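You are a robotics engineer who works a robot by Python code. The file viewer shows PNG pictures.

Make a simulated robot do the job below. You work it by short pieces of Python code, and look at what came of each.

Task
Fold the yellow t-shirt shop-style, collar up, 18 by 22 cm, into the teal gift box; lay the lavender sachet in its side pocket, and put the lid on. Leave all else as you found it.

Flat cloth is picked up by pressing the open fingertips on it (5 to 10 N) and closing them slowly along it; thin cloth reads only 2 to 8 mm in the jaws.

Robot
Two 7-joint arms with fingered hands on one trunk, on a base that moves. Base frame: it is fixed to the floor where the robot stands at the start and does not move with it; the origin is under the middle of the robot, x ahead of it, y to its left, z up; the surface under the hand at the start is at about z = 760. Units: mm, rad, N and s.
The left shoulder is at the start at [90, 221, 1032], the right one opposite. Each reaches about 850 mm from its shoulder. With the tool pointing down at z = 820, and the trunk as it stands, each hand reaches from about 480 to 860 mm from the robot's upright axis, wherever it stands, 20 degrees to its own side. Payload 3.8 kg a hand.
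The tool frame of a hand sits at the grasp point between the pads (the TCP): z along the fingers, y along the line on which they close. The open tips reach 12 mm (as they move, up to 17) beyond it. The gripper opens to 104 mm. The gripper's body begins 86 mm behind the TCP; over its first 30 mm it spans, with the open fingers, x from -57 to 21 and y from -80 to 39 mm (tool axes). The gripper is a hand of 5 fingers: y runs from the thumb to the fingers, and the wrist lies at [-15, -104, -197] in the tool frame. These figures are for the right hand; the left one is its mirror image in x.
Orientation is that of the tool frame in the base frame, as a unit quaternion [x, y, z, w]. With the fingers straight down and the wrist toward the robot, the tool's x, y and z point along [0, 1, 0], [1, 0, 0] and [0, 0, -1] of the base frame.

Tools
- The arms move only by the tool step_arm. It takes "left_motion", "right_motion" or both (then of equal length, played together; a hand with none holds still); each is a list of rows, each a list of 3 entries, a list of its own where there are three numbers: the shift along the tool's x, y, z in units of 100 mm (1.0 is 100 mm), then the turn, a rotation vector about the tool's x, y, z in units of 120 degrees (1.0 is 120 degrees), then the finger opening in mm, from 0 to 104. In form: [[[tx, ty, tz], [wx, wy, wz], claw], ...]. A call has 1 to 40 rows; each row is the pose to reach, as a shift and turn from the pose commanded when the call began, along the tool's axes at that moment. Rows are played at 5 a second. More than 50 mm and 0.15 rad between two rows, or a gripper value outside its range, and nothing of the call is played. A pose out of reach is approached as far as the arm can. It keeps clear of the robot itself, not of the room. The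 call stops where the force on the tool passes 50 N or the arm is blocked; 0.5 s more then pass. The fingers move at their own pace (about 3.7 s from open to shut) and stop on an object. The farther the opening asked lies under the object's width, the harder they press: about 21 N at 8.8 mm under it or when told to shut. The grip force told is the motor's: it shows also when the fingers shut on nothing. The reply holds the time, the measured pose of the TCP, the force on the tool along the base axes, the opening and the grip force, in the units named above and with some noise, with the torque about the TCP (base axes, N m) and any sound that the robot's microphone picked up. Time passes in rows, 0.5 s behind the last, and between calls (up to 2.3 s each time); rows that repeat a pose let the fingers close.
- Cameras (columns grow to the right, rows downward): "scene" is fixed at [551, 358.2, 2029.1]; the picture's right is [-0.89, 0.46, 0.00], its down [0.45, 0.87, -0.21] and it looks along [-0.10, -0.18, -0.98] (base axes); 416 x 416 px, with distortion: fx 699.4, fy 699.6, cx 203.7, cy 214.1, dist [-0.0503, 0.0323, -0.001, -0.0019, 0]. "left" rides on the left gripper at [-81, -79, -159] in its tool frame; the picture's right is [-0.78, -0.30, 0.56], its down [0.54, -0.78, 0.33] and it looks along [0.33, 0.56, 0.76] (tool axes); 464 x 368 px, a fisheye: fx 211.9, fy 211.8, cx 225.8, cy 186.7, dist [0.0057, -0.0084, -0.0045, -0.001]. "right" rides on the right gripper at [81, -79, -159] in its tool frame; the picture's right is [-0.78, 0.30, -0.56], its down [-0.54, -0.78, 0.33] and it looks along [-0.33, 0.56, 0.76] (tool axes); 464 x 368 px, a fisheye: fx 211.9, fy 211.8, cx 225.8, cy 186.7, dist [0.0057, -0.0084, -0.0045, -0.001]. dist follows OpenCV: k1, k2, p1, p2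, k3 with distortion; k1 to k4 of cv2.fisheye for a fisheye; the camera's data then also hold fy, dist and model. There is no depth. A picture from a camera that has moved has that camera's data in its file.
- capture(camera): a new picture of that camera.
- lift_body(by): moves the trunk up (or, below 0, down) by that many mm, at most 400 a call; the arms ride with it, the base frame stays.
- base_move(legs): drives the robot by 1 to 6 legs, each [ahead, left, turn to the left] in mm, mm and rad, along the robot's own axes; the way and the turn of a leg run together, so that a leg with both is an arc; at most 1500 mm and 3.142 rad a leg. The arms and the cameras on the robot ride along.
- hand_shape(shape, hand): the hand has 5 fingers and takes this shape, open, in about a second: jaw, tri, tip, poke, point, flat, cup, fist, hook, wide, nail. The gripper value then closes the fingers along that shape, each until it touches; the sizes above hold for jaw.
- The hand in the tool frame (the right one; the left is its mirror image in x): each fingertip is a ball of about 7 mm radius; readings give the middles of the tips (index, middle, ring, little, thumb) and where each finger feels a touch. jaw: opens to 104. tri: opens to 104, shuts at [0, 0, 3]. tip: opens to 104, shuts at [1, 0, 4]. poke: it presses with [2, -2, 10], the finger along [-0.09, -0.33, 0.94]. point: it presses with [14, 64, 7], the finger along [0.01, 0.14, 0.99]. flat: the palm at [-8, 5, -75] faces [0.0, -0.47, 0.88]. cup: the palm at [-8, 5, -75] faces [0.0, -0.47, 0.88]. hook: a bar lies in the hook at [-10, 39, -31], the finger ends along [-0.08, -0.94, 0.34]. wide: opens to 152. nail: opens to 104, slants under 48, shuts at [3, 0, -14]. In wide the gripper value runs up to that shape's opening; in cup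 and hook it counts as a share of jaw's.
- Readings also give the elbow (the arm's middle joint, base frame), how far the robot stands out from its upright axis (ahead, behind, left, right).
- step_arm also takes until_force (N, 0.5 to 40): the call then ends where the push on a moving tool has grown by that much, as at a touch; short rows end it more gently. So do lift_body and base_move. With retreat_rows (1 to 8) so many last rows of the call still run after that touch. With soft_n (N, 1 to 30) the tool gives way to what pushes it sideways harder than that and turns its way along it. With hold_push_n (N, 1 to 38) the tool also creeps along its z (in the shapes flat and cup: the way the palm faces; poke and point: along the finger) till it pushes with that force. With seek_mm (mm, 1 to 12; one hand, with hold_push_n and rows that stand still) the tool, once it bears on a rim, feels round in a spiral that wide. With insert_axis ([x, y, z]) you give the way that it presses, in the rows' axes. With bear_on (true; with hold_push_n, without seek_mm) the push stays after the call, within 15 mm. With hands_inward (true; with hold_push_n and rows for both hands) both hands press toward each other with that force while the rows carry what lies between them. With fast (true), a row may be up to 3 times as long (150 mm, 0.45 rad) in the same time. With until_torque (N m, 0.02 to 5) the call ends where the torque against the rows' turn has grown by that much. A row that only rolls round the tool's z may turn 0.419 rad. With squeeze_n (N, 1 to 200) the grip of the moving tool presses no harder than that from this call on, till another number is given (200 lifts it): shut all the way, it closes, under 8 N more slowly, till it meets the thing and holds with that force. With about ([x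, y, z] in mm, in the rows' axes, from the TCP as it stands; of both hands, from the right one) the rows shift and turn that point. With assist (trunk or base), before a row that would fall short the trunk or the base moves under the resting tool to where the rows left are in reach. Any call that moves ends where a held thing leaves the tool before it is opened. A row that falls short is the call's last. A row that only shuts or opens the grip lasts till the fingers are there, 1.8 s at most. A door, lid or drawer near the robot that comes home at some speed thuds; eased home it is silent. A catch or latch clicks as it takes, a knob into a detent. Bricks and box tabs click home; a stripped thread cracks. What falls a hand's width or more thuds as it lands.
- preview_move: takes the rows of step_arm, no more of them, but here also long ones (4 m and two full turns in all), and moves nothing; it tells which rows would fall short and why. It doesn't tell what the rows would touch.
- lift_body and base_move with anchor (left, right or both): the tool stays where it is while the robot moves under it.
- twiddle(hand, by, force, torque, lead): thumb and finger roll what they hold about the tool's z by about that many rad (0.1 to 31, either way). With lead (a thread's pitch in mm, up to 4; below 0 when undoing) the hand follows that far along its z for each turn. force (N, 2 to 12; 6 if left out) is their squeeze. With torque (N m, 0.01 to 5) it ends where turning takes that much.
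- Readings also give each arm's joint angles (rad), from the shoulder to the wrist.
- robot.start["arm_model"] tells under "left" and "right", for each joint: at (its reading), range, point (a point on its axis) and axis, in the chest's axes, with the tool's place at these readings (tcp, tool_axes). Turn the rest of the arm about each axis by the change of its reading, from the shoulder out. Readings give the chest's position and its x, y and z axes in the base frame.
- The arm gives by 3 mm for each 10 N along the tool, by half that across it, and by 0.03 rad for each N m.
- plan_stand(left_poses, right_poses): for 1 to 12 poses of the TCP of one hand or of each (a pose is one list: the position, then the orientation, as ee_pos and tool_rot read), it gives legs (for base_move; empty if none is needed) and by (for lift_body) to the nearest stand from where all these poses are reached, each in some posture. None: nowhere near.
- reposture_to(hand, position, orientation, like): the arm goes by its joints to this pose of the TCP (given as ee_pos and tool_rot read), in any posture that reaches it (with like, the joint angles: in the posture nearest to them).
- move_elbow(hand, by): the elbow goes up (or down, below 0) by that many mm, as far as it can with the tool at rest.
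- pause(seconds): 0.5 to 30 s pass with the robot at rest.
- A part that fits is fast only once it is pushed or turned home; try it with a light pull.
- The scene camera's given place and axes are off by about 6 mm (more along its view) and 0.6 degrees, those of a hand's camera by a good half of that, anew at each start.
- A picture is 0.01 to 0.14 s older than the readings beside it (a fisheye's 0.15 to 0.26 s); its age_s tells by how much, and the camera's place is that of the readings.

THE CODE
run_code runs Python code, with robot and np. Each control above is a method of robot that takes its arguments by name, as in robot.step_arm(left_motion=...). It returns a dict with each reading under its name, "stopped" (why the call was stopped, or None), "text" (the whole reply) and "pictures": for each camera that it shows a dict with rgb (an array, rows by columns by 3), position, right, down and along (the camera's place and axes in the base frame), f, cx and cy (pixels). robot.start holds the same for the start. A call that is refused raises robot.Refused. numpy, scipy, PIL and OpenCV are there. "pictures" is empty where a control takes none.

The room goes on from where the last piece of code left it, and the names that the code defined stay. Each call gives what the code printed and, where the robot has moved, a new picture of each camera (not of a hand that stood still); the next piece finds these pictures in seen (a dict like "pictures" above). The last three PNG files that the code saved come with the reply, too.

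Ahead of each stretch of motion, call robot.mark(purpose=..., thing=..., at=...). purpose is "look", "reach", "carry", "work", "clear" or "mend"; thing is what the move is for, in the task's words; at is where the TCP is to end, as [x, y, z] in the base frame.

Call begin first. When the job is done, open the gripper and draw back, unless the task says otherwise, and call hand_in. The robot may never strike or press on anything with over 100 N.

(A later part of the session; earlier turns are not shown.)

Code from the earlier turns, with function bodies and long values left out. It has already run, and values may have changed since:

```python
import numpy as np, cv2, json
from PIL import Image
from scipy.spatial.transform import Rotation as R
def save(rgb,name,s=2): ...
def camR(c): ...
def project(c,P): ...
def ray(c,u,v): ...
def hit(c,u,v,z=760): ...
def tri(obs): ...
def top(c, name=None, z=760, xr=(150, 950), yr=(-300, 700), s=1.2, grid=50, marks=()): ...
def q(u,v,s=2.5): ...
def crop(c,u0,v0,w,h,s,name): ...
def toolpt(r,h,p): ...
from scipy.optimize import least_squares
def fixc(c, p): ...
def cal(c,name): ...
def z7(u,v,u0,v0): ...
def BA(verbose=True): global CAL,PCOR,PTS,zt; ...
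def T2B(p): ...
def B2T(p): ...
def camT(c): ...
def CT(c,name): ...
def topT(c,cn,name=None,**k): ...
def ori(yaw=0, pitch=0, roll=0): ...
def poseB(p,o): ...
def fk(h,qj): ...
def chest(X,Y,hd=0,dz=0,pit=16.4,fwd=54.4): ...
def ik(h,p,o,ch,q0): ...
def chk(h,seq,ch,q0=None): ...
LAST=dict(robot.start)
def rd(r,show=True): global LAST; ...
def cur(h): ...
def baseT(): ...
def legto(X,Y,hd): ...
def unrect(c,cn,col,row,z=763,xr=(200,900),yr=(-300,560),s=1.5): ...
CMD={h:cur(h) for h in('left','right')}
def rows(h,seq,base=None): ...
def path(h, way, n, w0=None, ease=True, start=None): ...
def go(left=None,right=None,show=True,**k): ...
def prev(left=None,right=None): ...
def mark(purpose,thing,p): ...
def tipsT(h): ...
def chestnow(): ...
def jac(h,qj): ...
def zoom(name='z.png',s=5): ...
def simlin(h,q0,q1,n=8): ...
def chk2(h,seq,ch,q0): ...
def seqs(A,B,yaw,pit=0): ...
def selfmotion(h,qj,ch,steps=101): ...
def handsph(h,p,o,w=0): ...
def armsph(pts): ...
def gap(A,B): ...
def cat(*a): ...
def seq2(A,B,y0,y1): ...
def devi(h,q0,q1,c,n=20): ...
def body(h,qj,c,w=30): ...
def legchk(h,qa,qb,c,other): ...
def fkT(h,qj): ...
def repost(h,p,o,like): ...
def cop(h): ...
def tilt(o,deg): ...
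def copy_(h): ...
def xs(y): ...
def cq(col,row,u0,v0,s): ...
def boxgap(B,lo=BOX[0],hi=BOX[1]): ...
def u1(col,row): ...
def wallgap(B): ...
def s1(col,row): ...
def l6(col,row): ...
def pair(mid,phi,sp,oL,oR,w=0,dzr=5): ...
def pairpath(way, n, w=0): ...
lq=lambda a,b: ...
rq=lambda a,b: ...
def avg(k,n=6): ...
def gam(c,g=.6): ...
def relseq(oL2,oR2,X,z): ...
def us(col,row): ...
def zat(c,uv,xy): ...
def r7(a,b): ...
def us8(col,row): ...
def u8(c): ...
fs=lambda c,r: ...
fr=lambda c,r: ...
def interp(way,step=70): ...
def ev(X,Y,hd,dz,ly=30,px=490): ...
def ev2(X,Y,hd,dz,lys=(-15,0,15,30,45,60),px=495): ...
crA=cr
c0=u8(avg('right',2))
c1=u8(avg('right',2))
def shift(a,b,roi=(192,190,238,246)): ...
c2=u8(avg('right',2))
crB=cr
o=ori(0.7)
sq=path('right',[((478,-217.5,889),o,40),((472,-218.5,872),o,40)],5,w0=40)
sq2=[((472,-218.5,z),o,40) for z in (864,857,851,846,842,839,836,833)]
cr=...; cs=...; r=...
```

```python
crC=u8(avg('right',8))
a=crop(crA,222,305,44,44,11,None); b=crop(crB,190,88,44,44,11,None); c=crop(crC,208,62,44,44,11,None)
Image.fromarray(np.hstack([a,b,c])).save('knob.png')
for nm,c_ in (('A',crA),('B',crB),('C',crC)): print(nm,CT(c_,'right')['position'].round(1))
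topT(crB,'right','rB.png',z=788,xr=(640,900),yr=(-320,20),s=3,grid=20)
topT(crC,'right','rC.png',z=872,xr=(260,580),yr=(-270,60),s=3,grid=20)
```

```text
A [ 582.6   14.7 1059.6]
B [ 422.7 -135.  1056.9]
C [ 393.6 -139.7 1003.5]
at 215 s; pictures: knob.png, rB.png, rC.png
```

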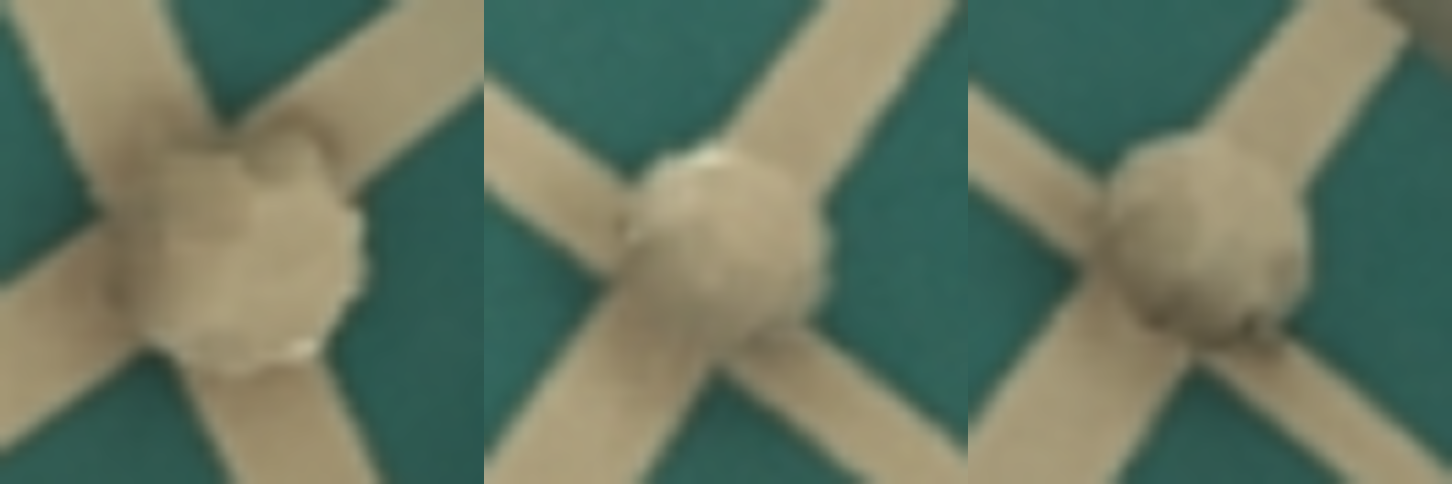

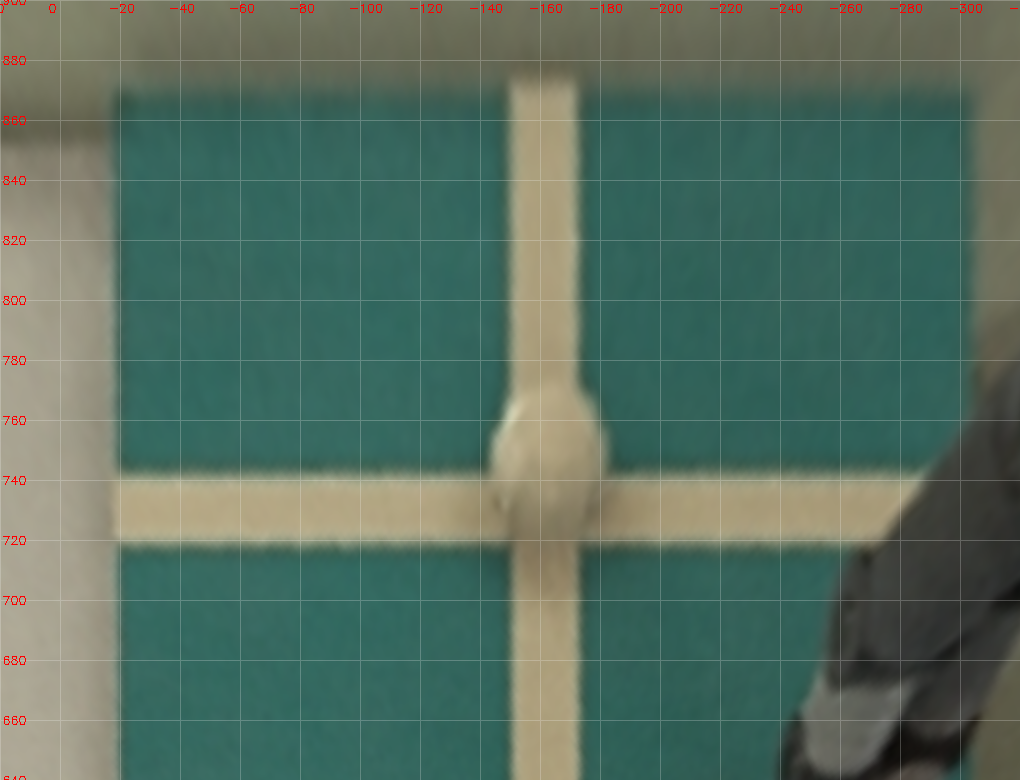

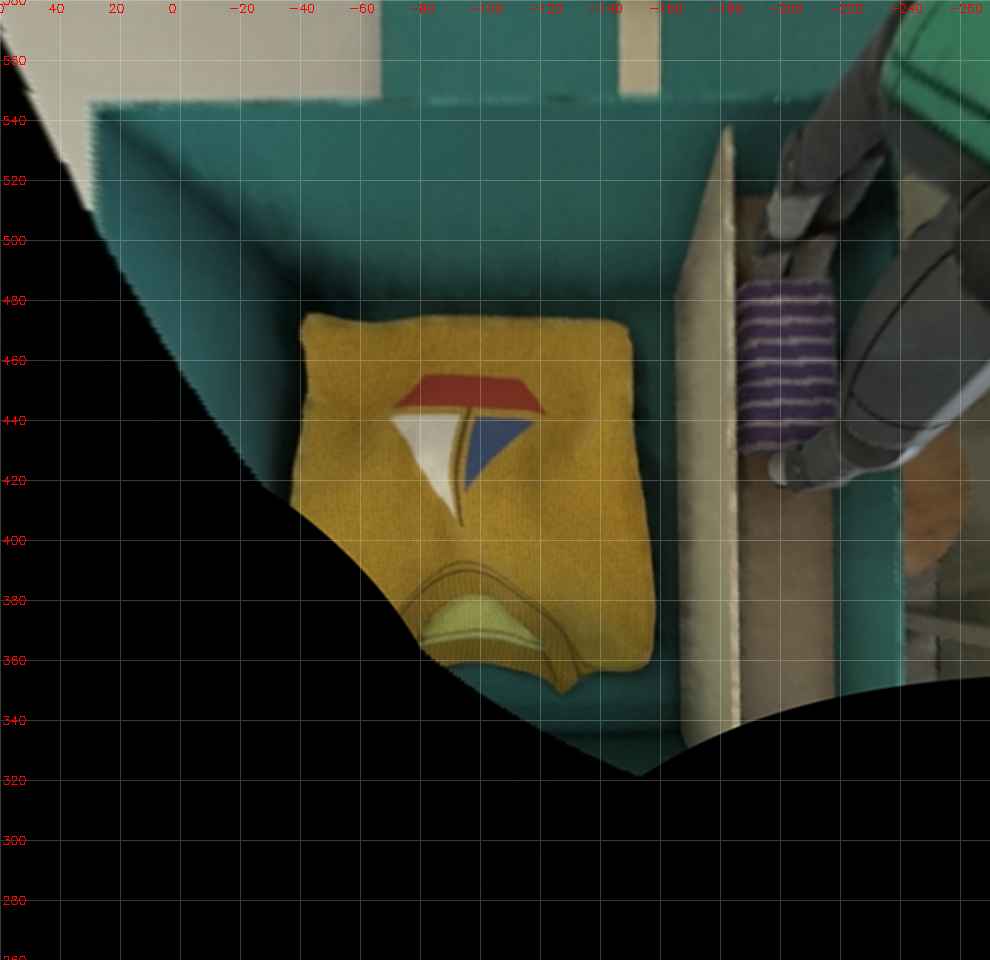

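```python
A_=CT(crA,'right');B_=CT(crB,'right');C_=CT(crC,'right')
print('knob',tri([(A_,)+cq(245,250,222,305,11),(B_,)+cq(243,247,190,88,11),(C_,)+cq(240,237,208,62,11)]))
p,o=CMD['right']
mark('clear','lavender sachet',(474,-217,895))
r=go(right=[(p,o,77)])
sq=path('right',[((473,-217,872),o,77),((495,-212,903),ori(6),75),((620,-182,905),ori(40),68),((728,-161,848),ori(66),62)],19,w0=77)
r=prev(right=sq)
if 'every row is in reach' in r['text']:
    r=go(right=sq[:5])
    if r['stopped'] is None:
        mark('reach','lid',(730,-161,800))
        r=go(right=sq[5:])
    print(LAST['right_fingertips'], LAST['right_joint angles'])
    cs=u8(avg('scene',8)); cr=u8(avg('right',8)); crD=cr; csD=cs
    topT(cr,'right','r_top.png',z=788,xr=(570,890),yr=(-320,20),s=3,grid=20)
    save(cr['rgb'],'r.png',2.2)
```

```text
knob (array([ 733.2, -162. ,  796.9]), [[0.5, 0.1], [-0.3, 0.3], [-0.1, -0.1]])
t 216.5 stopped: None
  left [296.3 396.6 959.3] ypr [-58.1  -0.   -0.1] F [0.1 0.4 0.4] w 25.2 gf 0.1
  right [ 471.3 -217.4  844.1] ypr [ 0.6 -0.2 -0.5] F [-0.1 -0.1  0.4] w 77.0 gf 0.0
  > right joints allow a turn about the tool's z of: [1.047, -2.793]
every row is in reach
right fingertips at the last pose, as now bent (base frame): [[746.0, 21.0, 844.0], [763.0, 18.0, 844.0], [768.0, -35.0, 914.0], [779.0, -40.0, 919.0], [734.0, -70.0, 845.0]]
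t 218.0 stopped: None
  left [296.3 396.5 959.4] ypr [-58.1  -0.   -0.1] F [0.4 0.4 0.2] w 25.2 gf 0.0
  right [ 502.2 -210.7  903.5] ypr [ 8.4 -0.3  0.2] F [-0.3  0.2  0.2] w 73.8 gf 0.1
  > right joints allow a turn about the tool's z of: [1.047, -2.269]
t 221.3 stopped: None
  left [296.3 396.5 959.4] ypr [-58.1  -0.   -0.1] F [ 0.3 -0.1  0.5] w 25.2 gf 0.1
  right [ 727.7 -161.6  848.1] ypr [65.8  0.1  0.4] F [ 0.   0.1 -0.2] w 61.9 gf 0.0
  > right joints allow a turn about the tool's z of: [2.793, -0.175]
[[9.2, 38.0, 4.6], [-9.1, 38.0, 4.8], [-24.2, -6.9, -54.7], [-36.0, -8.5, -62.1], [-0.1, -40.0, 2.5]] [1.552, 0.831, -0.836, 0.822, 1.611, -1.428, -0.986]
at 221 s; pictures: scene, right, r_top.png, r.png
```

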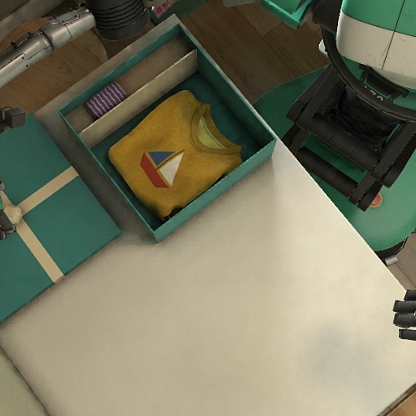

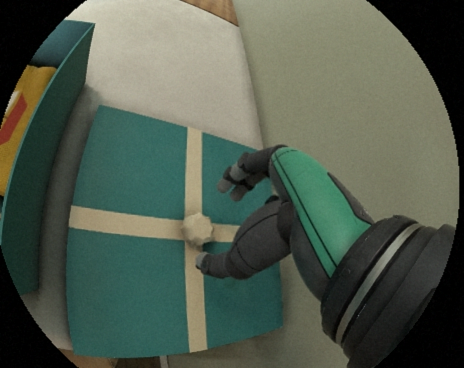

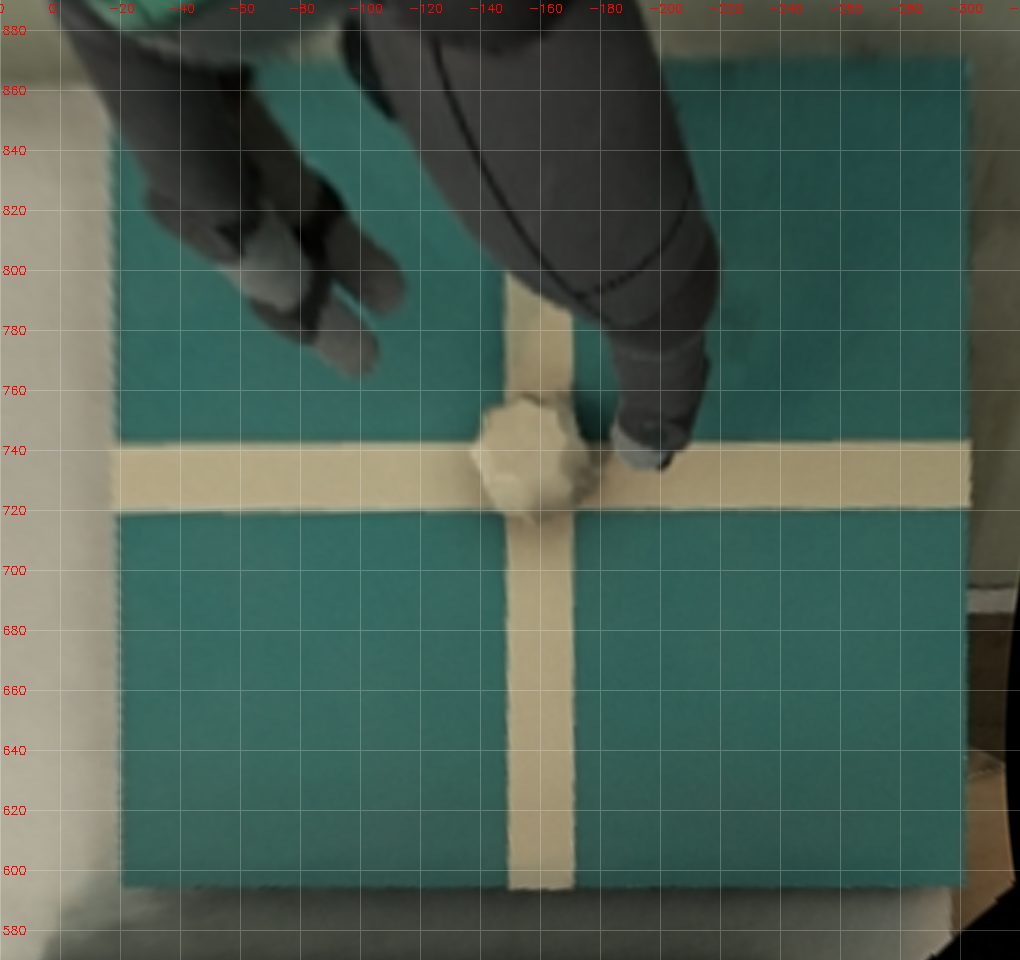

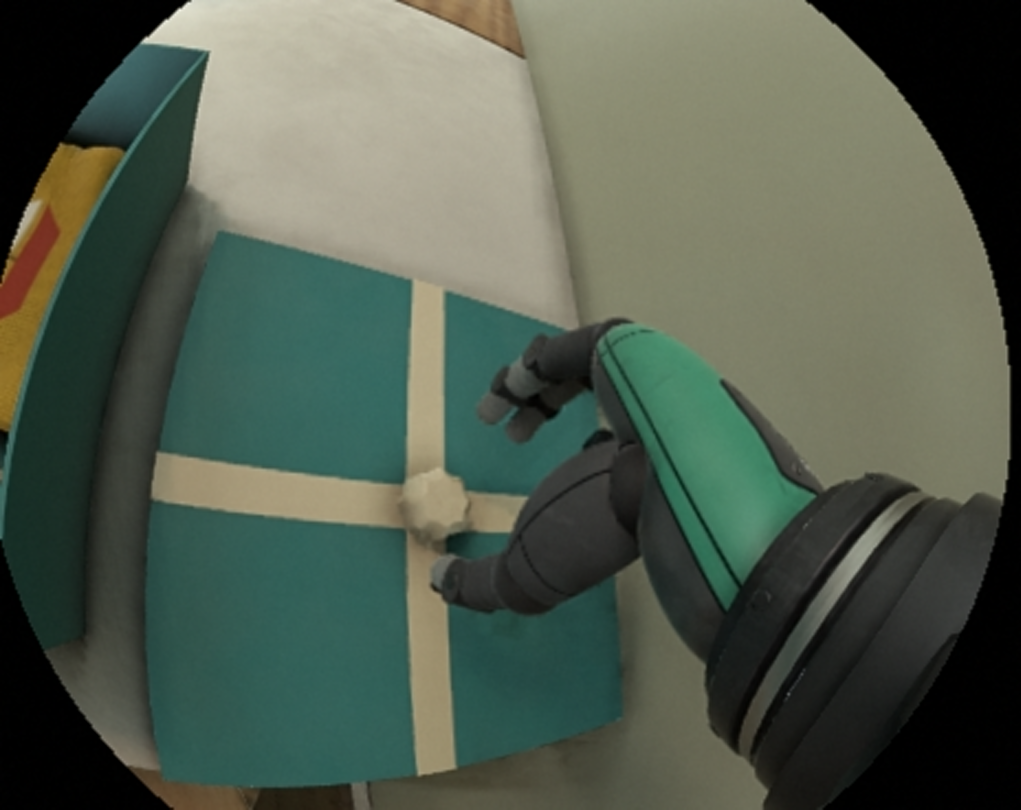

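```python
from scipy.ndimage import map_coordinates
csF=avg('scene',24); crF=avg('right',16)
def rectf(c,z,xr,yr,s):
    X=xr[1]-(np.arange(int((xr[1]-xr[0])*s))+.5)/s; Y=yr[1]-(np.arange(int((yr[1]-yr[0])*s))+.5)/s
    YY,XX=np.meshgrid(Y,X); P=np.stack([XX,YY,np.full_like(XX,z)],-1).reshape(-1,3)
    uv=np.asarray(project(c,P)).reshape(len(X),len(Y),2).astype(np.float32)
    return cv2.remap(np.asarray(c['rgb'],np.float32),uv[...,0],uv[...,1],cv2.INTER_CUBIC),X,Y
def prof(c,z,axis,along,across,step=0.25):
    # mean colour profile across an edge; axis 'X': profile runs in X, averaged over Y range `along`
    t=np.arange(across[0],across[1],step); a=np.linspace(along[0],along[1],60)
    T_,A2=np.meshgrid(t,a)
    P=np.stack([T_,A2,np.full_like(T_,z)] if axis=='X' else [A2,T_,np.full_like(T_,z)],-1).reshape(-1,3)
    uv=np.asarray(project(c,P)).reshape(60,len(t),2).astype(np.float32)
    return t,cv2.remap(np.asarray(c['rgb'],np.float32),uv[...,0],uv[...,1],cv2.INTER_CUBIC).mean(0)
topT(u8(csF),'scene','s_top.png',z=866,xr=(260,570),yr=(-265,55),s=3.2,grid=10)
crop(u8(crF),168,198,60,60,14,'knob.png')
topT(u8(crF),'right','r_top.png',z=800,xr=(695,765),yr=(-195,-125),s=12,grid=5)
```

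```text
at 221 s; pictures: s_top.png, knob.png, r_top.png
```

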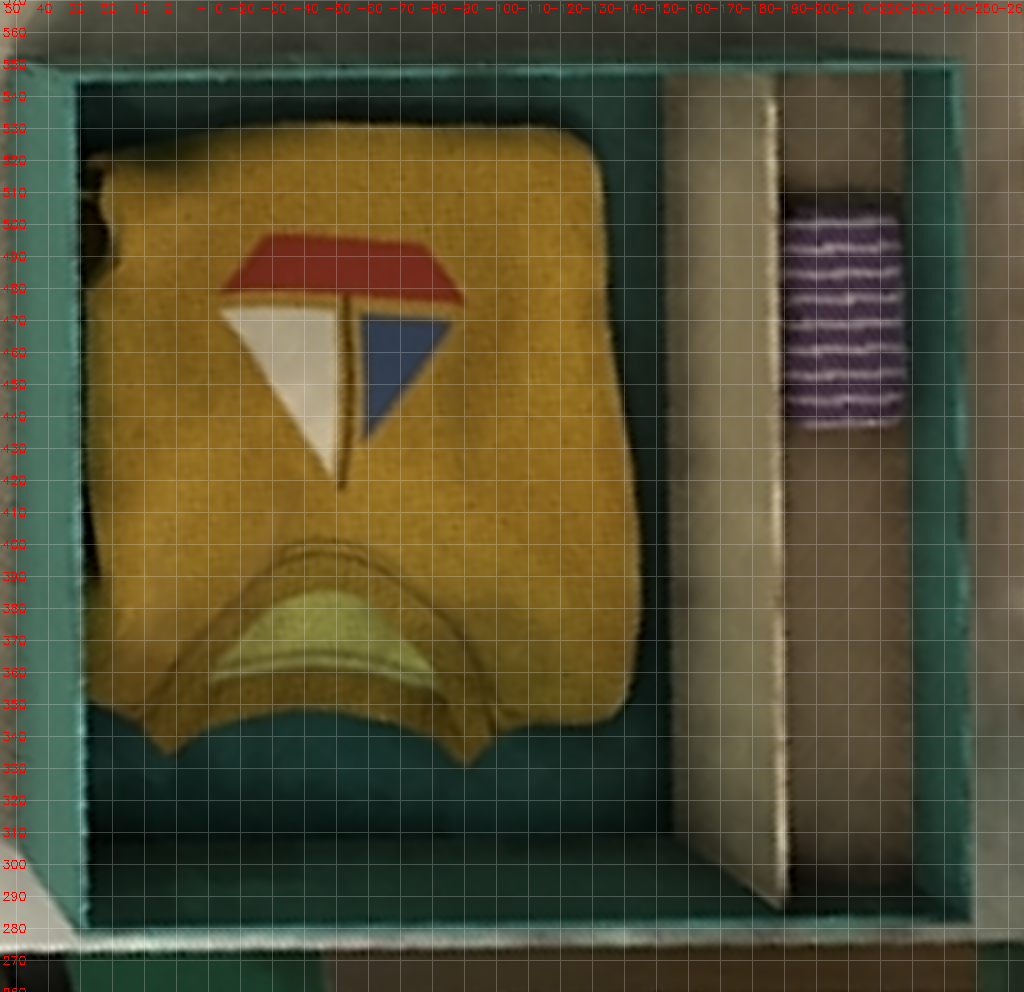

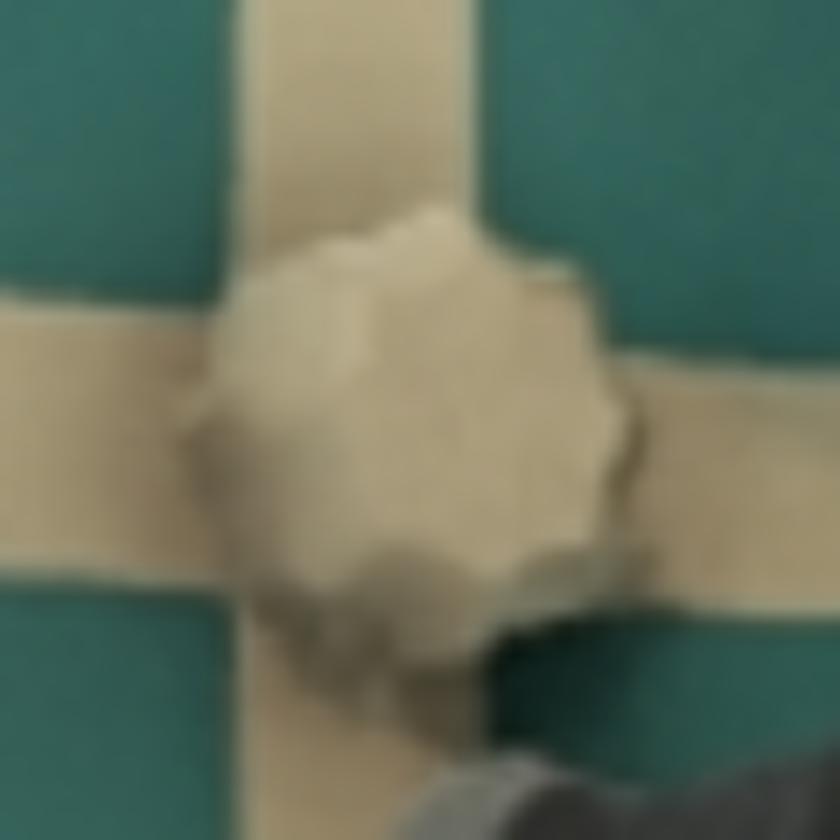

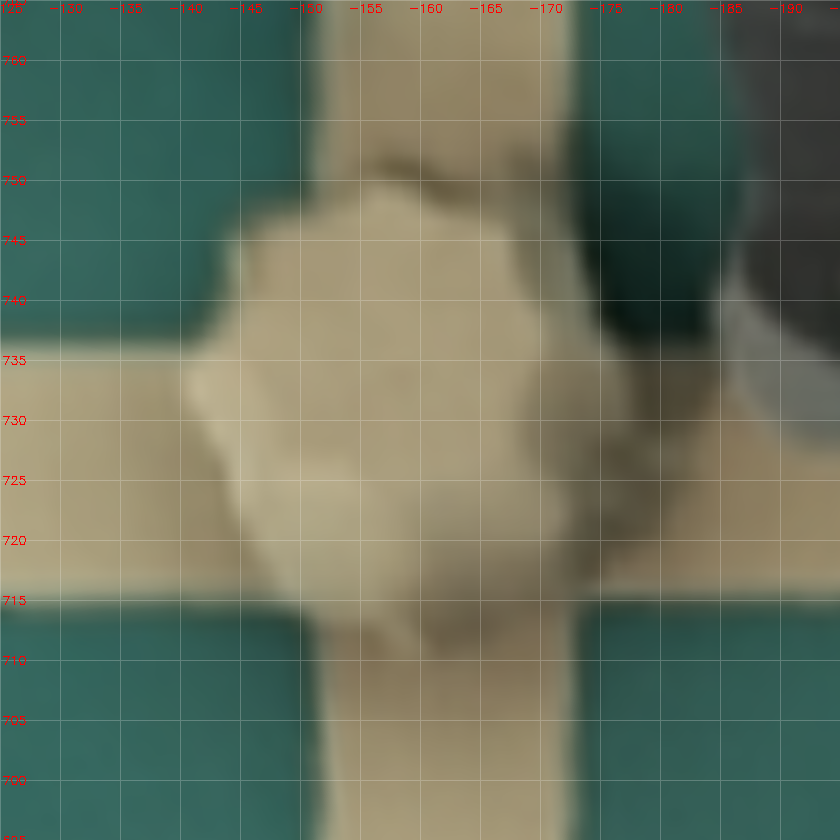

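```python
S=CT(csF,'scene'); D=CT(crF,'right')
def peak(t,v):
    i=int(np.argmax(v)); 
    return t[i]
def edge(c,z,axis,along,across,f,sign):
    t,pr=prof(c,z,axis,along,across); v=f(pr); g=np.gradient(cv2.GaussianBlur(v.reshape(-1,1),(0,0),3).ravel())*sign
    i=int(np.argmax(g[4:-4]))+4; j=slice(max(i-8,0),i+9); w=np.clip(g[j]-0.4*g[i],0,None)
    return float((t[j]*w).sum()/w.sum())
G=lambda p:p[:,1]; RD=lambda p:p[:,0]
zr=866
print('box rim bright line (scene)')
for nm,ax,rng,ac in (('far','X',np.arange(-230,20,40),(540,556)),('near','X',np.arange(-230,20,40),(277,288)),('left','Y',np.arange(295,530,40),(22,38)),('right','Y',np.arange(295,530,40),(-252,-238))):
    out=[]
    for a in rng:
        t,pr=prof(S,zr,ax,(a,a+40),ac); v=pr[:,1]-pr[:,0]*0.9
        out.append((a+20,peak(t,v)))
    out=np.array(out,float); k=np.polyfit(out[:,0],out[:,1],1); print(nm,out[:,1].round(1),'slope deg',np.degrees(k[0]).round(2),'mid',np.polyval(k,-107 if ax=='X' else 414).round(1))
def ribbon(c,z,ax,segs,ac):
    out=[]
    for a,b in segs:
        e1=edge(c,z,ax,(a,b),ac,RD,1); e2=edge(c,z,ax,(a,b),ac,RD,-1); out.append(((a+b)/2,(e1+e2)/2,e2-e1))
    out=np.array(out); k=np.polyfit(out[:,0],out[:,1],1); print('ribbon',ax,out.round(1).tolist(),'slope',np.degrees(k[0]).round(2),'mid',np.polyval(k,-160 if ax=='X' else 730).round(1))
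print('scene lid'); ribbon(S,785,'X',[(-55,-25),(-85,-55),(-115,-85)],(700,750)); ribbon(S,785,'Y',[(595,625),(625,655),(655,685)],(-185,-135))
print('near edge',[round(edge(S,785,'X',(a,a+40),(578,600),lambda p:p[:,1]-p[:,0],1),1) for a in range(-290,-30,40)])
print('left edge',[round(edge(S,785,'Y',(a,a+30),(-28,-6),RD,1),1) for a in (600,640,680,750,790,820)])
print('right cam D'); ribbon(D,788,'X',[(-55,-25),(-85,-55),(-115,-85),(-265,-235),(-295,-265)],(705,755)); ribbon(D,788,'Y',[(600,630),(630,660),(660,690),(765,785)],(-180,-140))
print('near',[round(edge(D,788,'X',(a,a+30),(584,604),lambda p:p[:,1]-p[:,0],1),1) for a in (-290,-250,-210,-140,-100,-60)])
print('left',[round(edge(D,788,'Y',(a,a+30),(-28,-6),RD,1),1) for a in (600,640,680,750,790)])
print('right',[round(edge(D,788,'Y',(a,a+30),(-312,-292),lambda p:p[:,1]-p[:,0],1),1) for a in (600,640,680,750,790,830)])
print('far',[round(edge(D,788,'X',(a,a+30),(860,880),RD,1),1) for a in (-290,-250)])
```

```text
box rim bright line (scene)
far [549.8 549.2 548.  547.5 547.  546.5 545.8] slope deg -0.95 mid 548.0
near [282.  281.5 281.  280.5 280.  279.  279.2] slope deg -0.73 mid 280.7
left [30.2 32.5 32.  34.  33.5 34. ] slope deg 0.97 mid 32.7
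right [-245.5 -244.2 -243.2 -243.8 -243.2 -242.8] slope deg 0.67 mid -243.8
scene lid
ribbon X [[-40.0, 726.4, 22.3], [-70.0, 726.4, 22.3], [-100.0, 726.5, 22.2]] slope -0.15 mid 726.7
ribbon Y [[610.0, -163.5, 22.3], [640.0, -163.4, 22.3], [670.0, -163.2, 22.3]] slope 0.24 mid -163.0
near edge [587.8, 587.6, 587.5, 587.8, 587.3, 587.1, 587.0]
left edge [-14.6, -14.5, -14.3, -14.1, -13.8, -13.8]
right cam D
ribbon X [[-40.0, 730.8, 22.7], [-70.0, 731.0, 22.7], [-100.0, 731.0, 22.9], [-250.0, 731.5, 22.3], [-280.0, 731.7, 22.4]] slope -0.2 mid 731.2
ribbon Y [[615.0, -160.4, 22.0], [645.0, -160.3, 22.0], [675.0, -160.1, 22.2], [775.0, -159.7, 22.6]] slope 0.26 mid -159.9
near [594.3, 594.3, 594.2, 594.2, 594.3, 594.2]
left [-20.1, -19.9, -19.3, -18.2, -17.6]
right [-301.9, -302.4, -302.4, -302.7, -302.8, -303.0]
far [871.3, 870.5]
at 221 s; pictures: none, as the robot has not moved
```

```python
for yw in (66,70):
    o=ori(yw)
    way=[((731,-161,801),o,40),((720,-160,880),o,40),((690,-155,922),o,40),((560,-130,922),o,40),((418,-104,920),o,40),((418,-104,880),o,40)]
    r=prev(right=way)
    ch=chestnow(); q=np.array(LAST['right_joint angles'])
    for p,o_,w in way:
        q,e,mg,pts=ik('right',p,o_,ch,q); print(np.round(p),round(e),round(mg,2),q.round(2),'elbow',pts[3].round(0),'wrist',pts[5].round(0))
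```

```text
every row is in reach
right fingertips at the last pose, as now bent (base frame): [[430.0, 13.0, 876.0], [447.0, 9.0, 876.0], [452.0, -38.0, 935.0], [463.0, -42.0, 942.0], [420.0, -63.0, 877.0]]
[ 731 -161  801] 0 0.67 [ 1.5   0.82 -0.9   0.79  1.67 -1.33 -1.05] elbow [ 374. -282.  977.] wrist [ 702. -262.  998.]
[ 720 -160  880] 0 0.6 [ 1.67  0.9  -1.03  0.89  1.75 -1.41 -0.93] elbow [ 370. -299. 1013.] wrist [ 691. -261. 1077.]
[ 690 -155  922] 0 0.59 [ 1.76  1.03 -1.13  1.1   1.83 -1.41 -0.8 ] elbow [ 352. -328. 1030.] wrist [ 661. -256. 1119.]
[ 560 -130  922] 0 0.7 [ 1.67  1.43 -1.13  1.82  1.91 -1.25 -0.49] elbow [ 264. -405. 1035.] wrist [ 531. -231. 1119.]
[ 418 -104  920] 0 0.14 [ 1.74  1.79 -1.17  2.38  1.97 -1.13 -0.27] elbow [ 167. -439. 1050.] wrist [ 389. -205. 1117.]
[ 418 -104  880] 0 0.11 [ 1.7   1.81 -1.27  2.41  1.89 -1.02 -0.31] elbow [ 160. -440. 1050.] wrist [ 389. -205. 1077.]
every row is in reach
right fingertips at the last pose, as now bent (base frame): [[427.0, 13.0, 876.0], [445.0, 10.0, 876.0], [453.0, -37.0, 935.0], [464.0, -40.0, 942.0], [423.0, -64.0, 877.0]]
[ 731 -161  801] 0 0.63 [ 1.54  0.79 -0.92  0.7   1.69 -1.38 -1.15] elbow [ 380. -272.  982.] wrist [ 709. -264.  998.]
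[ 720 -160  880] 0 0.56 [ 1.71  0.87 -1.07  0.82  1.79 -1.44 -1.03] elbow [ 376. -291. 1018.] wrist [ 698. -263. 1077.]
[ 690 -155  922] 0 0.56 [ 1.79  1.   -1.17  1.05  1.87 -1.44 -0.89] elbow [ 356. -322. 1035.] wrist [ 668. -258. 1119.]
[ 560 -130  922] 0 0.73 [ 1.69  1.41 -1.15  1.78  1.95 -1.28 -0.57] elbow [ 269. -402. 1035.] wrist [ 538. -233. 1119.]
[ 418 -104  920] 0 0.16 [ 1.76  1.77 -1.19  2.35  2.01 -1.15 -0.36] elbow [ 172. -439. 1048.] wrist [ 396. -207. 1117.]
[ 418 -104  880] 0 0.13 [ 1.72  1.8  -1.3   2.38  1.93 -1.05 -0.4 ] elbow [ 165. -440. 1047.] wrist [ 396. -207. 1077.]
at 221 s; pictures: scene
```

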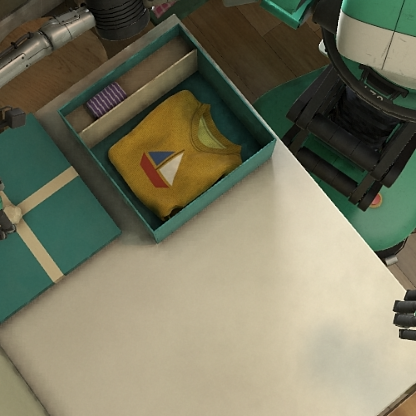

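```python
o=ori(66); c_=np.array([731.2,-160.0])-0.9*np.array([np.cos(np.radians(66)),np.sin(np.radians(66))])
mark('reach','lid',(c_[0],c_[1],802))
sq=path('right',[((c_[0],c_[1],818),o,54)],3,w0=62)
r=go(right=sq)
r=go(right=[((c_[0],c_[1],z),o,54) for z in (812,807,802)],until_force=2.5)
print(LAST['right_fingertips'],r.get('right_touch'))
crG=avg('right',8)
crop(u8(crG),160,160,110,130,7,'rc.png')
topT(u8(crG),'right','r_top.png',z=788,xr=(570,890),yr=(-320,20),s=3,grid=20)
Gc=CT(crG,'right')
ribbon(Gc,788,'X',[(-55,-25),(-75,-55),(-265,-235),(-295,-265)],(705,755)); ribbon(Gc,788,'Y',[(600,630),(630,660),(660,690)],(-180,-140))
```

```text
t 222.4 stopped: None
  left [296.4 396.5 959.3] ypr [-58.1  -0.   -0.1] F [0.4 0.  0.3] w 25.2 gf 0.1
  right [ 730.2 -161.6  818.4] ypr [65.8  0.1  0.4] F [-0.4  0.7  0. ] w 53.2 gf 0.1
  > right joints allow a turn about the tool's z of: [2.793, -0.175]
t 223.4 stopped: None
  left [296.5 396.5 959.2] ypr [-58.1  -0.   -0.1] F [ 0.4 -0.2  0.4] w 25.2 gf 0.0
  right [ 730.1 -161.8  801.3] ypr [65.8  0.1  0.4] F [-0.2  0.1 -0.1] w 53.5 gf 0.0
  > right joints allow a turn about the tool's z of: [2.793, -0.175]
[[8.4, 34.0, 4.0], [-9.5, 33.5, 4.6], [-24.2, -6.9, -54.7], [-36.0, -8.5, -62.1], [0.6, -34.9, 3.1]] None
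ribbon X [[-40.0, 727.5, 21.8], [-65.0, 727.7, 21.8], [-250.0, 728.6, 21.8], [-280.0, 728.8, 21.8]] slope -0.29 mid 728.2
ribbon Y [[615.0, -161.1, 21.4], [645.0, -161.0, 21.5], [675.0, -160.8, 21.6]] slope 0.34 mid -160.5
at 223 s; pictures: scene, right, rc.png, r_top.png
```

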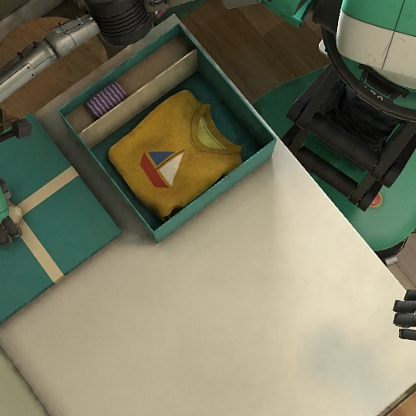

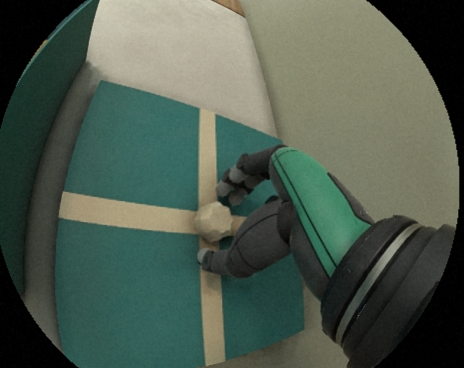

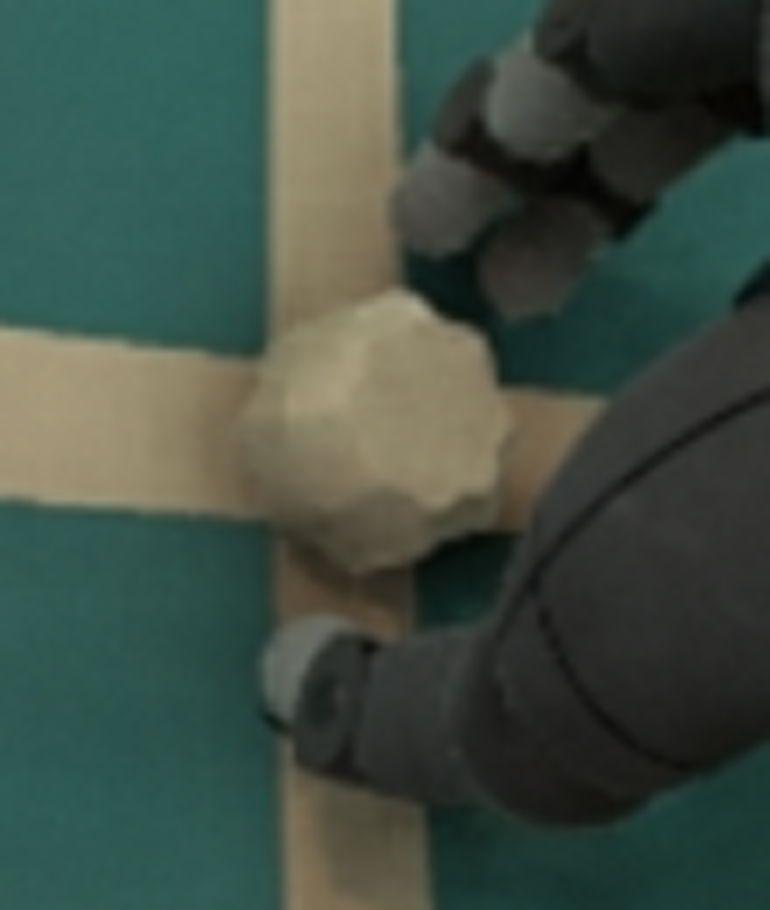

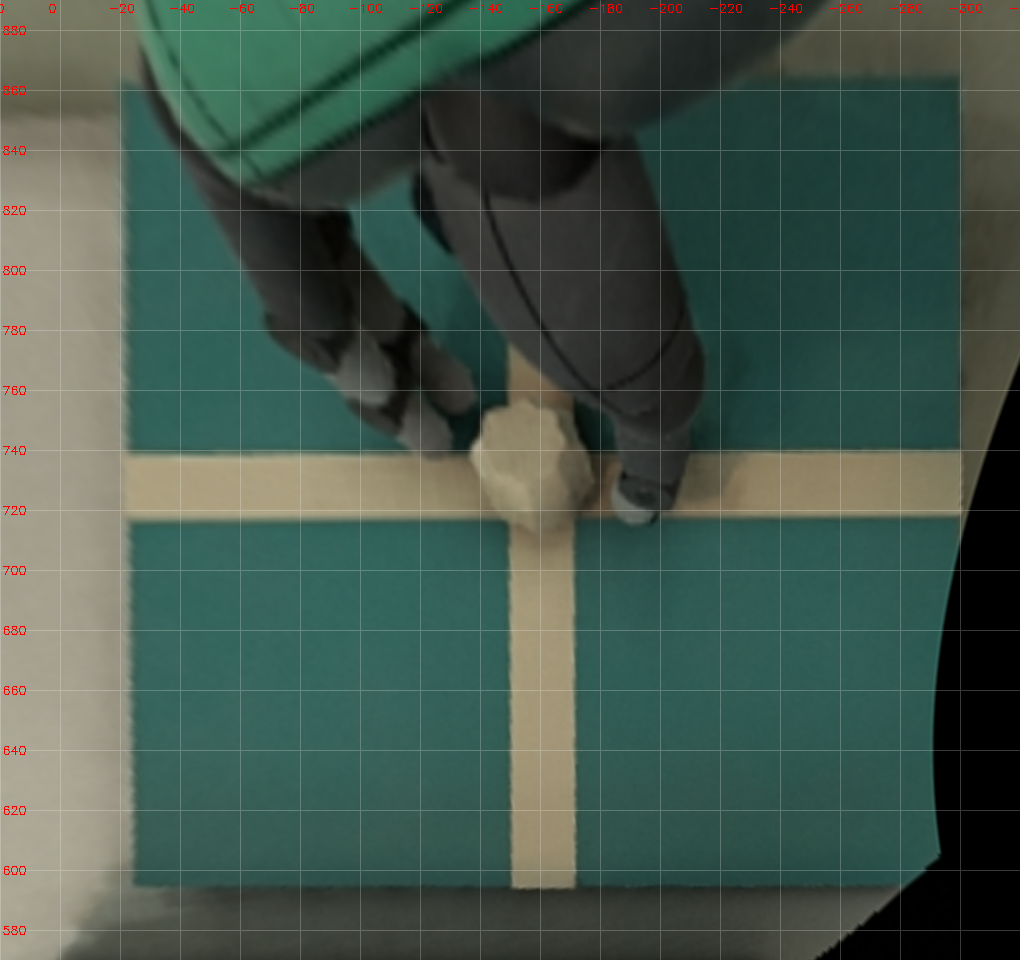

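```python
p,o=CMD['right']
r=go(right=[(p,o,10)]*2,squeeze_n=15)
print(LAST['right_fingertips'],r.get('right_touch'))
crG=avg('right',8)
crop(u8(crG),160,160,110,130,7,'rc.png')
Gc=CT(crG,'right'); print(Gc['position'],D['position'])
def lidmeas(c,z,cx=730,cy=-160):
    out=[]
    for a in (120,95,-90,-120):
        e1=edge(c,z,'X',(cy+a-12,cy+a+12),(cx-28,cx+28),RD,1); e2=edge(c,z,'X',(cy+a-12,cy+a+12),(cx-28,cx+28),RD,-1); out.append((cy+a,(e1+e2)/2,e2-e1))
    o2=[]
    for a in (-115,-85,-55):
        e1=edge(c,z,'Y',(cx+a-12,cx+a+12),(cy-25,cy+25),RD,1); e2=edge(c,z,'Y',(cx+a-12,cx+a+12),(cy-25,cy+25),RD,-1); o2.append((cx+a,(e1+e2)/2,e2-e1))
    print(np.round(out,2).tolist(),np.round(o2,2).tolist())
lidmeas(Gc,788)
print('left',[round(edge(Gc,788,'Y',(a,a+30),(-28,-6),RD,1),1) for a in (600,640,680,750,790)])
print('right',[round(edge(Gc,788,'Y',(a,a+30),(-312,-292),lambda p:p[:,1]-p[:,0],1),1) for a in (750,790,830)])
```

```text
t 225.2 stopped: None
  left [296.5 396.5 959.3] ypr [-58.1  -0.   -0.1] F [ 0.  -0.3  0.5] w 25.2 gf 0.1
  right [ 730.2 -161.8  801.5] ypr [65.8  0.1  0.4] F [ 0.1 -0.1  0. ] w 26.6 gf 10.2
  > right joints allow a turn about the tool's z of: [2.793, -0.175]
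[[9.0, 19.9, 4.1], [-8.2, 18.1, 4.0], [-24.1, -6.6, -62.9], [-35.7, -6.6, -68.2], [-0.5, -22.3, 3.6]] [[7.6, 16.6, 4.6], [-5.9, 14.1, 4.2], None, None, [1.0, -17.6, 3.0]]
[ 630.02291289 -200.67727236  961.51951216] [ 627.28020986 -200.66121671 1008.01820245]
[[-40.0, 728.56, 22.13], [-65.0, 728.72, 22.1], [-250.0, 729.65, 22.3], [-280.0, 729.83, 22.4]] [[615.0, -161.57, 21.8], [645.0, -161.36, 21.87], [675.0, -161.13, 21.92]]
left [-22.5, -21.9, -21.2, -20.1, -19.3]
right [-302.4, -302.6, -302.6]
at 225 s; pictures: scene, right, rc.png
```

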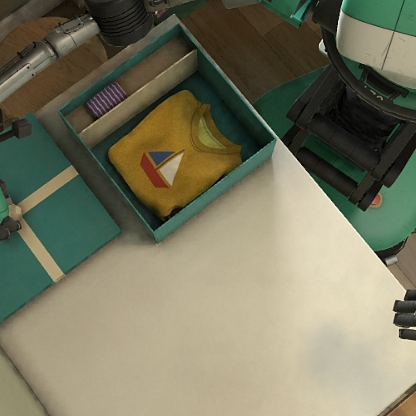

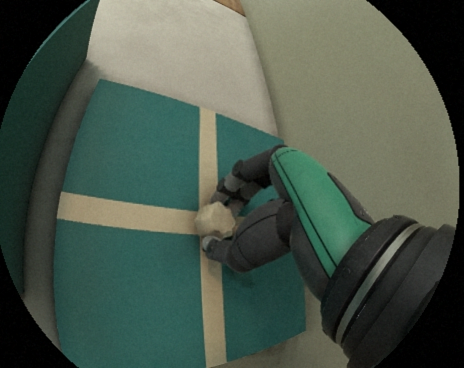

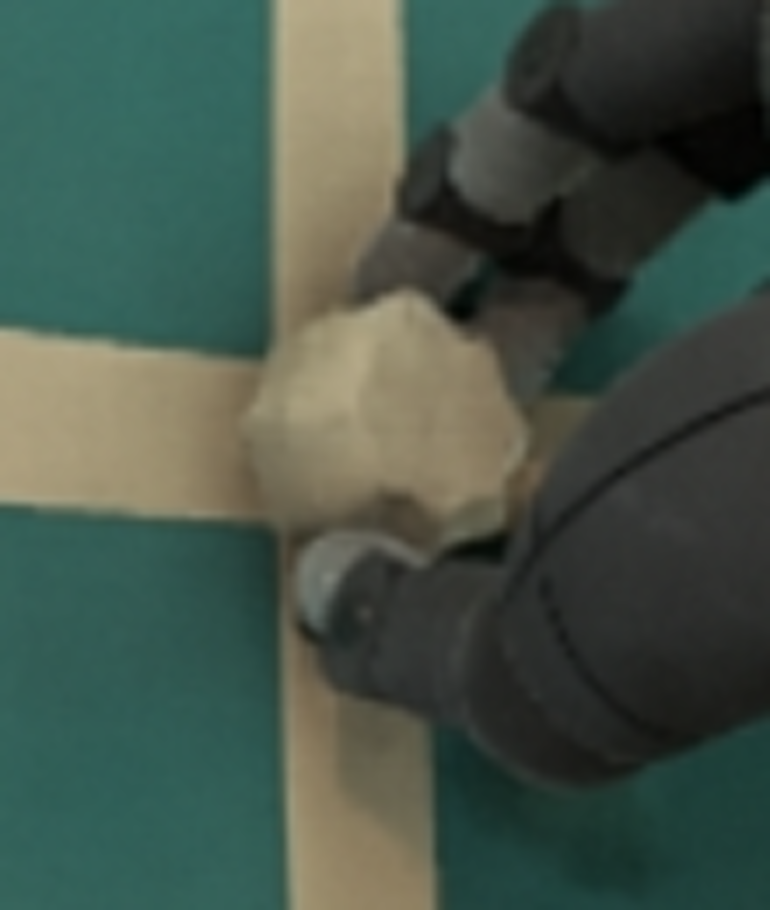

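```python
pG,oG=cur('right')
p,o=CMD['right']
mark('carry','lid',(418,-105,885))
r=go(right=[(p+[-0.5,0,5],o,10),(p+[-2,0,14],o,10),(p+[-4,0,25],o,10)])
print(LAST['right_fingertips'],r.get('right_touch'))
def inhand(cr_):
    c=dict(Gc); c['rgb']=cr_['rgb']; return c
crH=avg('right',6); lidmeas(inhand(crH),788)
print('left',[round(edge(inhand(crH),788,'Y',(a,a+30),(-30,-10),RD,1),1) for a in (600,640,680,750,790)])
print('right',[round(edge(inhand(crH),788,'Y',(a,a+30),(-312,-292),lambda p:p[:,1]-p[:,0],1),1) for a in (750,790,830)])
```

```text
t 226.3 stopped: None
  left [296.5 396.4 959.2] ypr [-58.1  -0.   -0.1] F [-0.  -0.1  0.4] w 25.2 gf 0.2
  right [ 726.5 -162.   827.1] ypr [65.8  0.1  0.2] F [-0.3  0.3 -1.3] w 24.8 gf 15.1
  > right joints allow a turn about the tool's z of: [2.793, -0.175]
[[9.0, 19.9, 4.1], [-8.2, 18.1, 4.0], [-25.5, -3.5, -65.9], [-37.1, -6.0, -71.4], [-0.5, -22.3, 3.6]] [[6.9, 15.8, 4.2], [-6.1, 14.2, 4.2], None, None, [1.0, -16.6, 2.3]]
[[-40.0, 727.39, 22.14], [-65.0, 727.56, 22.05], [-250.0, 730.45, 22.44], [-280.0, 730.86, 22.55]] [[615.0, -161.8, 21.61], [645.0, -161.58, 21.7], [675.0, -161.34, 21.76]]
left [-25.8, -24.9, -24.3, -22.8, -22.2]
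right [-303.7, -304.0, -304.2]
at 226 s; pictures: scene, right
```

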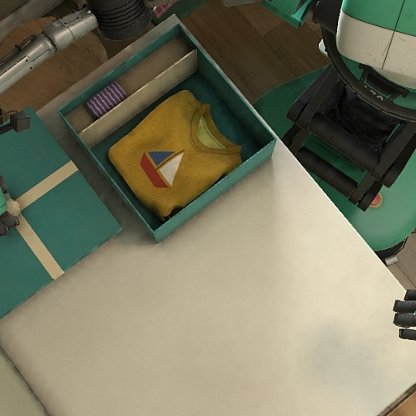

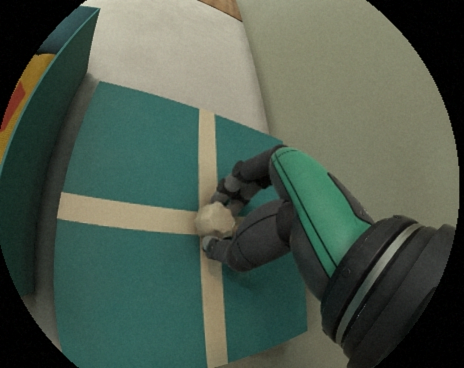

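```python
Z0=786.0
GR=lambda p:p[:,1]-p[:,0]
SEG=[]
for a in (-40,-65,-250,-280):
    SEG+= [('X',(a-12,a+12),(705,732),RD,1),('X',(a-12,a+12),(728,755),RD,-1)]
for a in (615,645,675):
    SEG+= [('Y',(a-12,a+12),(-186,-158),RD,1),('Y',(a-12,a+12),(-164,-136),RD,-1)]
for a in (615,655,695,765,805): SEG.append(('Y',(a-12,a+12),(-36,-8),GR,-1))
for a in (765,805,845): SEG.append(('Y',(a-12,a+12),(-316,-290),GR,1))
for a in (-50,-90,-125,-200,-240): SEG.append(('X',(a-12,a+12),(582,606),GR,1))
def segpts(c):
    P=[]
    for ax,al,ac,f,sg in SEG:
        e=edge(c,Z0,ax,al,ac,f,sg); m=np.mean(al); P.append([e,m,Z0] if ax=='X' else [m,e,Z0])
    return np.array(P)
PREF=segpts(Gc); LC=np.array([PREF[:8,0].mean(),PREF[8:14,1].mean()+0.6,Z0]); print('lid centre',LC.round(1))
AXI=np.array([0 if s_[0]=='X' else 1 for s_ in SEG]); CP=np.asarray(Gc['position'])
def lidfit(cr_,show=True):
    P=segpts(inhand(cr_)); d=P-CP
    def res(x):
        Rm=R.from_rotvec(np.radians(x[3:])); n=Rm.apply([0,0,1]); c0_=LC+x[:3]
        t=((c0_-CP)@n)/(d@n); Q=Rm.inv().apply(CP+d*t[:,None]-c0_)+LC
        return (Q-PREF)[np.arange(len(P)),AXI]
    s=least_squares(res,np.zeros(6),loss='soft_l1',f_scale=0.3); x=s.x
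    # lid in the table frame now
    p,o=cur('right'); M=o*oG.inv(); c_=p+M.apply(LC+x[:3]-pG); Rl=M*R.from_rotvec(np.radians(x[3:]))
    if show: print('in hand',x.round(2),'rms',np.sqrt(np.mean(s.fun**2)).round(2),'max',np.abs(s.fun).max().round(1),'| lid centre',c_.round(1),'rot xyz',np.degrees(Rl.as_rotvec()).round(2))
    return c_,Rl,x
lidfit(crH)
p,o=CMD['right']; o2=R.from_euler('z',0.6,degrees=True)*R.from_euler('x',0.8,degrees=True)*o
sq=path('right',[((718,-160,880),o,10),((685,-154,925),o,10),((560,-130,931),o2,10),((417.5,-105.5,922),o2,10)],26,w0=10)
r=prev(right=sq)
print([ (round(s_[0][0]),round(s_[0][2])) for s_ in sq])
if 'every row is in reach' in r['text']:
    mark('carry','lid',(417.5,-105.5,885))
    r=go(right=sq)
    print(LAST['right_fingertips'],LAST['right_joint angles'])
    crH=avg('right',8); lidfit(crH)
    cs=avg('scene',12); cl=avg('left',8)
    topT(u8(cs),'scene','s_top.png',z=903,xr=(260,570),yr=(-265,55),s=3.2,grid=10)
    save(u8(cl)['rgb'],'l.png',2.2)
```

```text
lid centre [ 730.3 -160.3  786. ]
in hand [ 0.12 -0.06 -0.42 -0.99 -0.21 -0.01] rms 0.09 max 0.2 | lid centre [ 726.8 -160.6  811.2] rot xyz [-1.03 -0.32 -0.01]
every row is in reach
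right fingertips at the last pose, as now bent (base frame): [[425.0, -6.0, 918.0], [442.0, -12.0, 918.0], [453.0, -38.0, 988.0], [464.0, -43.0, 993.0], [424.0, -49.0, 919.0]]
[(727, 835), (726, 844), (724, 855), (722, 866), (719, 878), (713, 892), (705, 908), (693, 921), (681, 926), (666, 927), (648, 928), (629, 930), (608, 930), (588, 931), (568, 931), (549, 931), (531, 931), (514, 930), (498, 929), (483, 928), (468, 927), (455, 926), (444, 925), (434, 924), (425, 923), (418, 922)]
t 231.9 stopped: None
  left [296.2 396.5 959.3] ypr [-58.1  -0.   -0.1] F [ 0.1 -0.2  0.5] w 25.2 gf 0.0
  right [ 416.4 -106.   921.8] ypr [66.7  1.   0.6] F [-0.2  0.  -1.1] w 25.5 gf 15.3
  > right joints allow a turn about the tool's z of: [0.349, -3.142]
[[7.5, 19.9, 4.4], [-8.2, 18.1, 4.0], [-25.5, -3.5, -65.9], [-37.1, -6.0, -71.4], [-0.5, -22.3, 3.6]] [1.325, 1.881, -0.799, 2.37, 2.105, -1.016, -0.375]
in hand [ 0.54 -0.64  0.01 -1.47 -0.6   1.05] rms 0.13 max 0.4 | lid centre [ 417.1 -104.9  906.3] rot xyz [-0.56 -0.78  1.85]
at 232 s; pictures: scene, right, s_top.png, l.png
```

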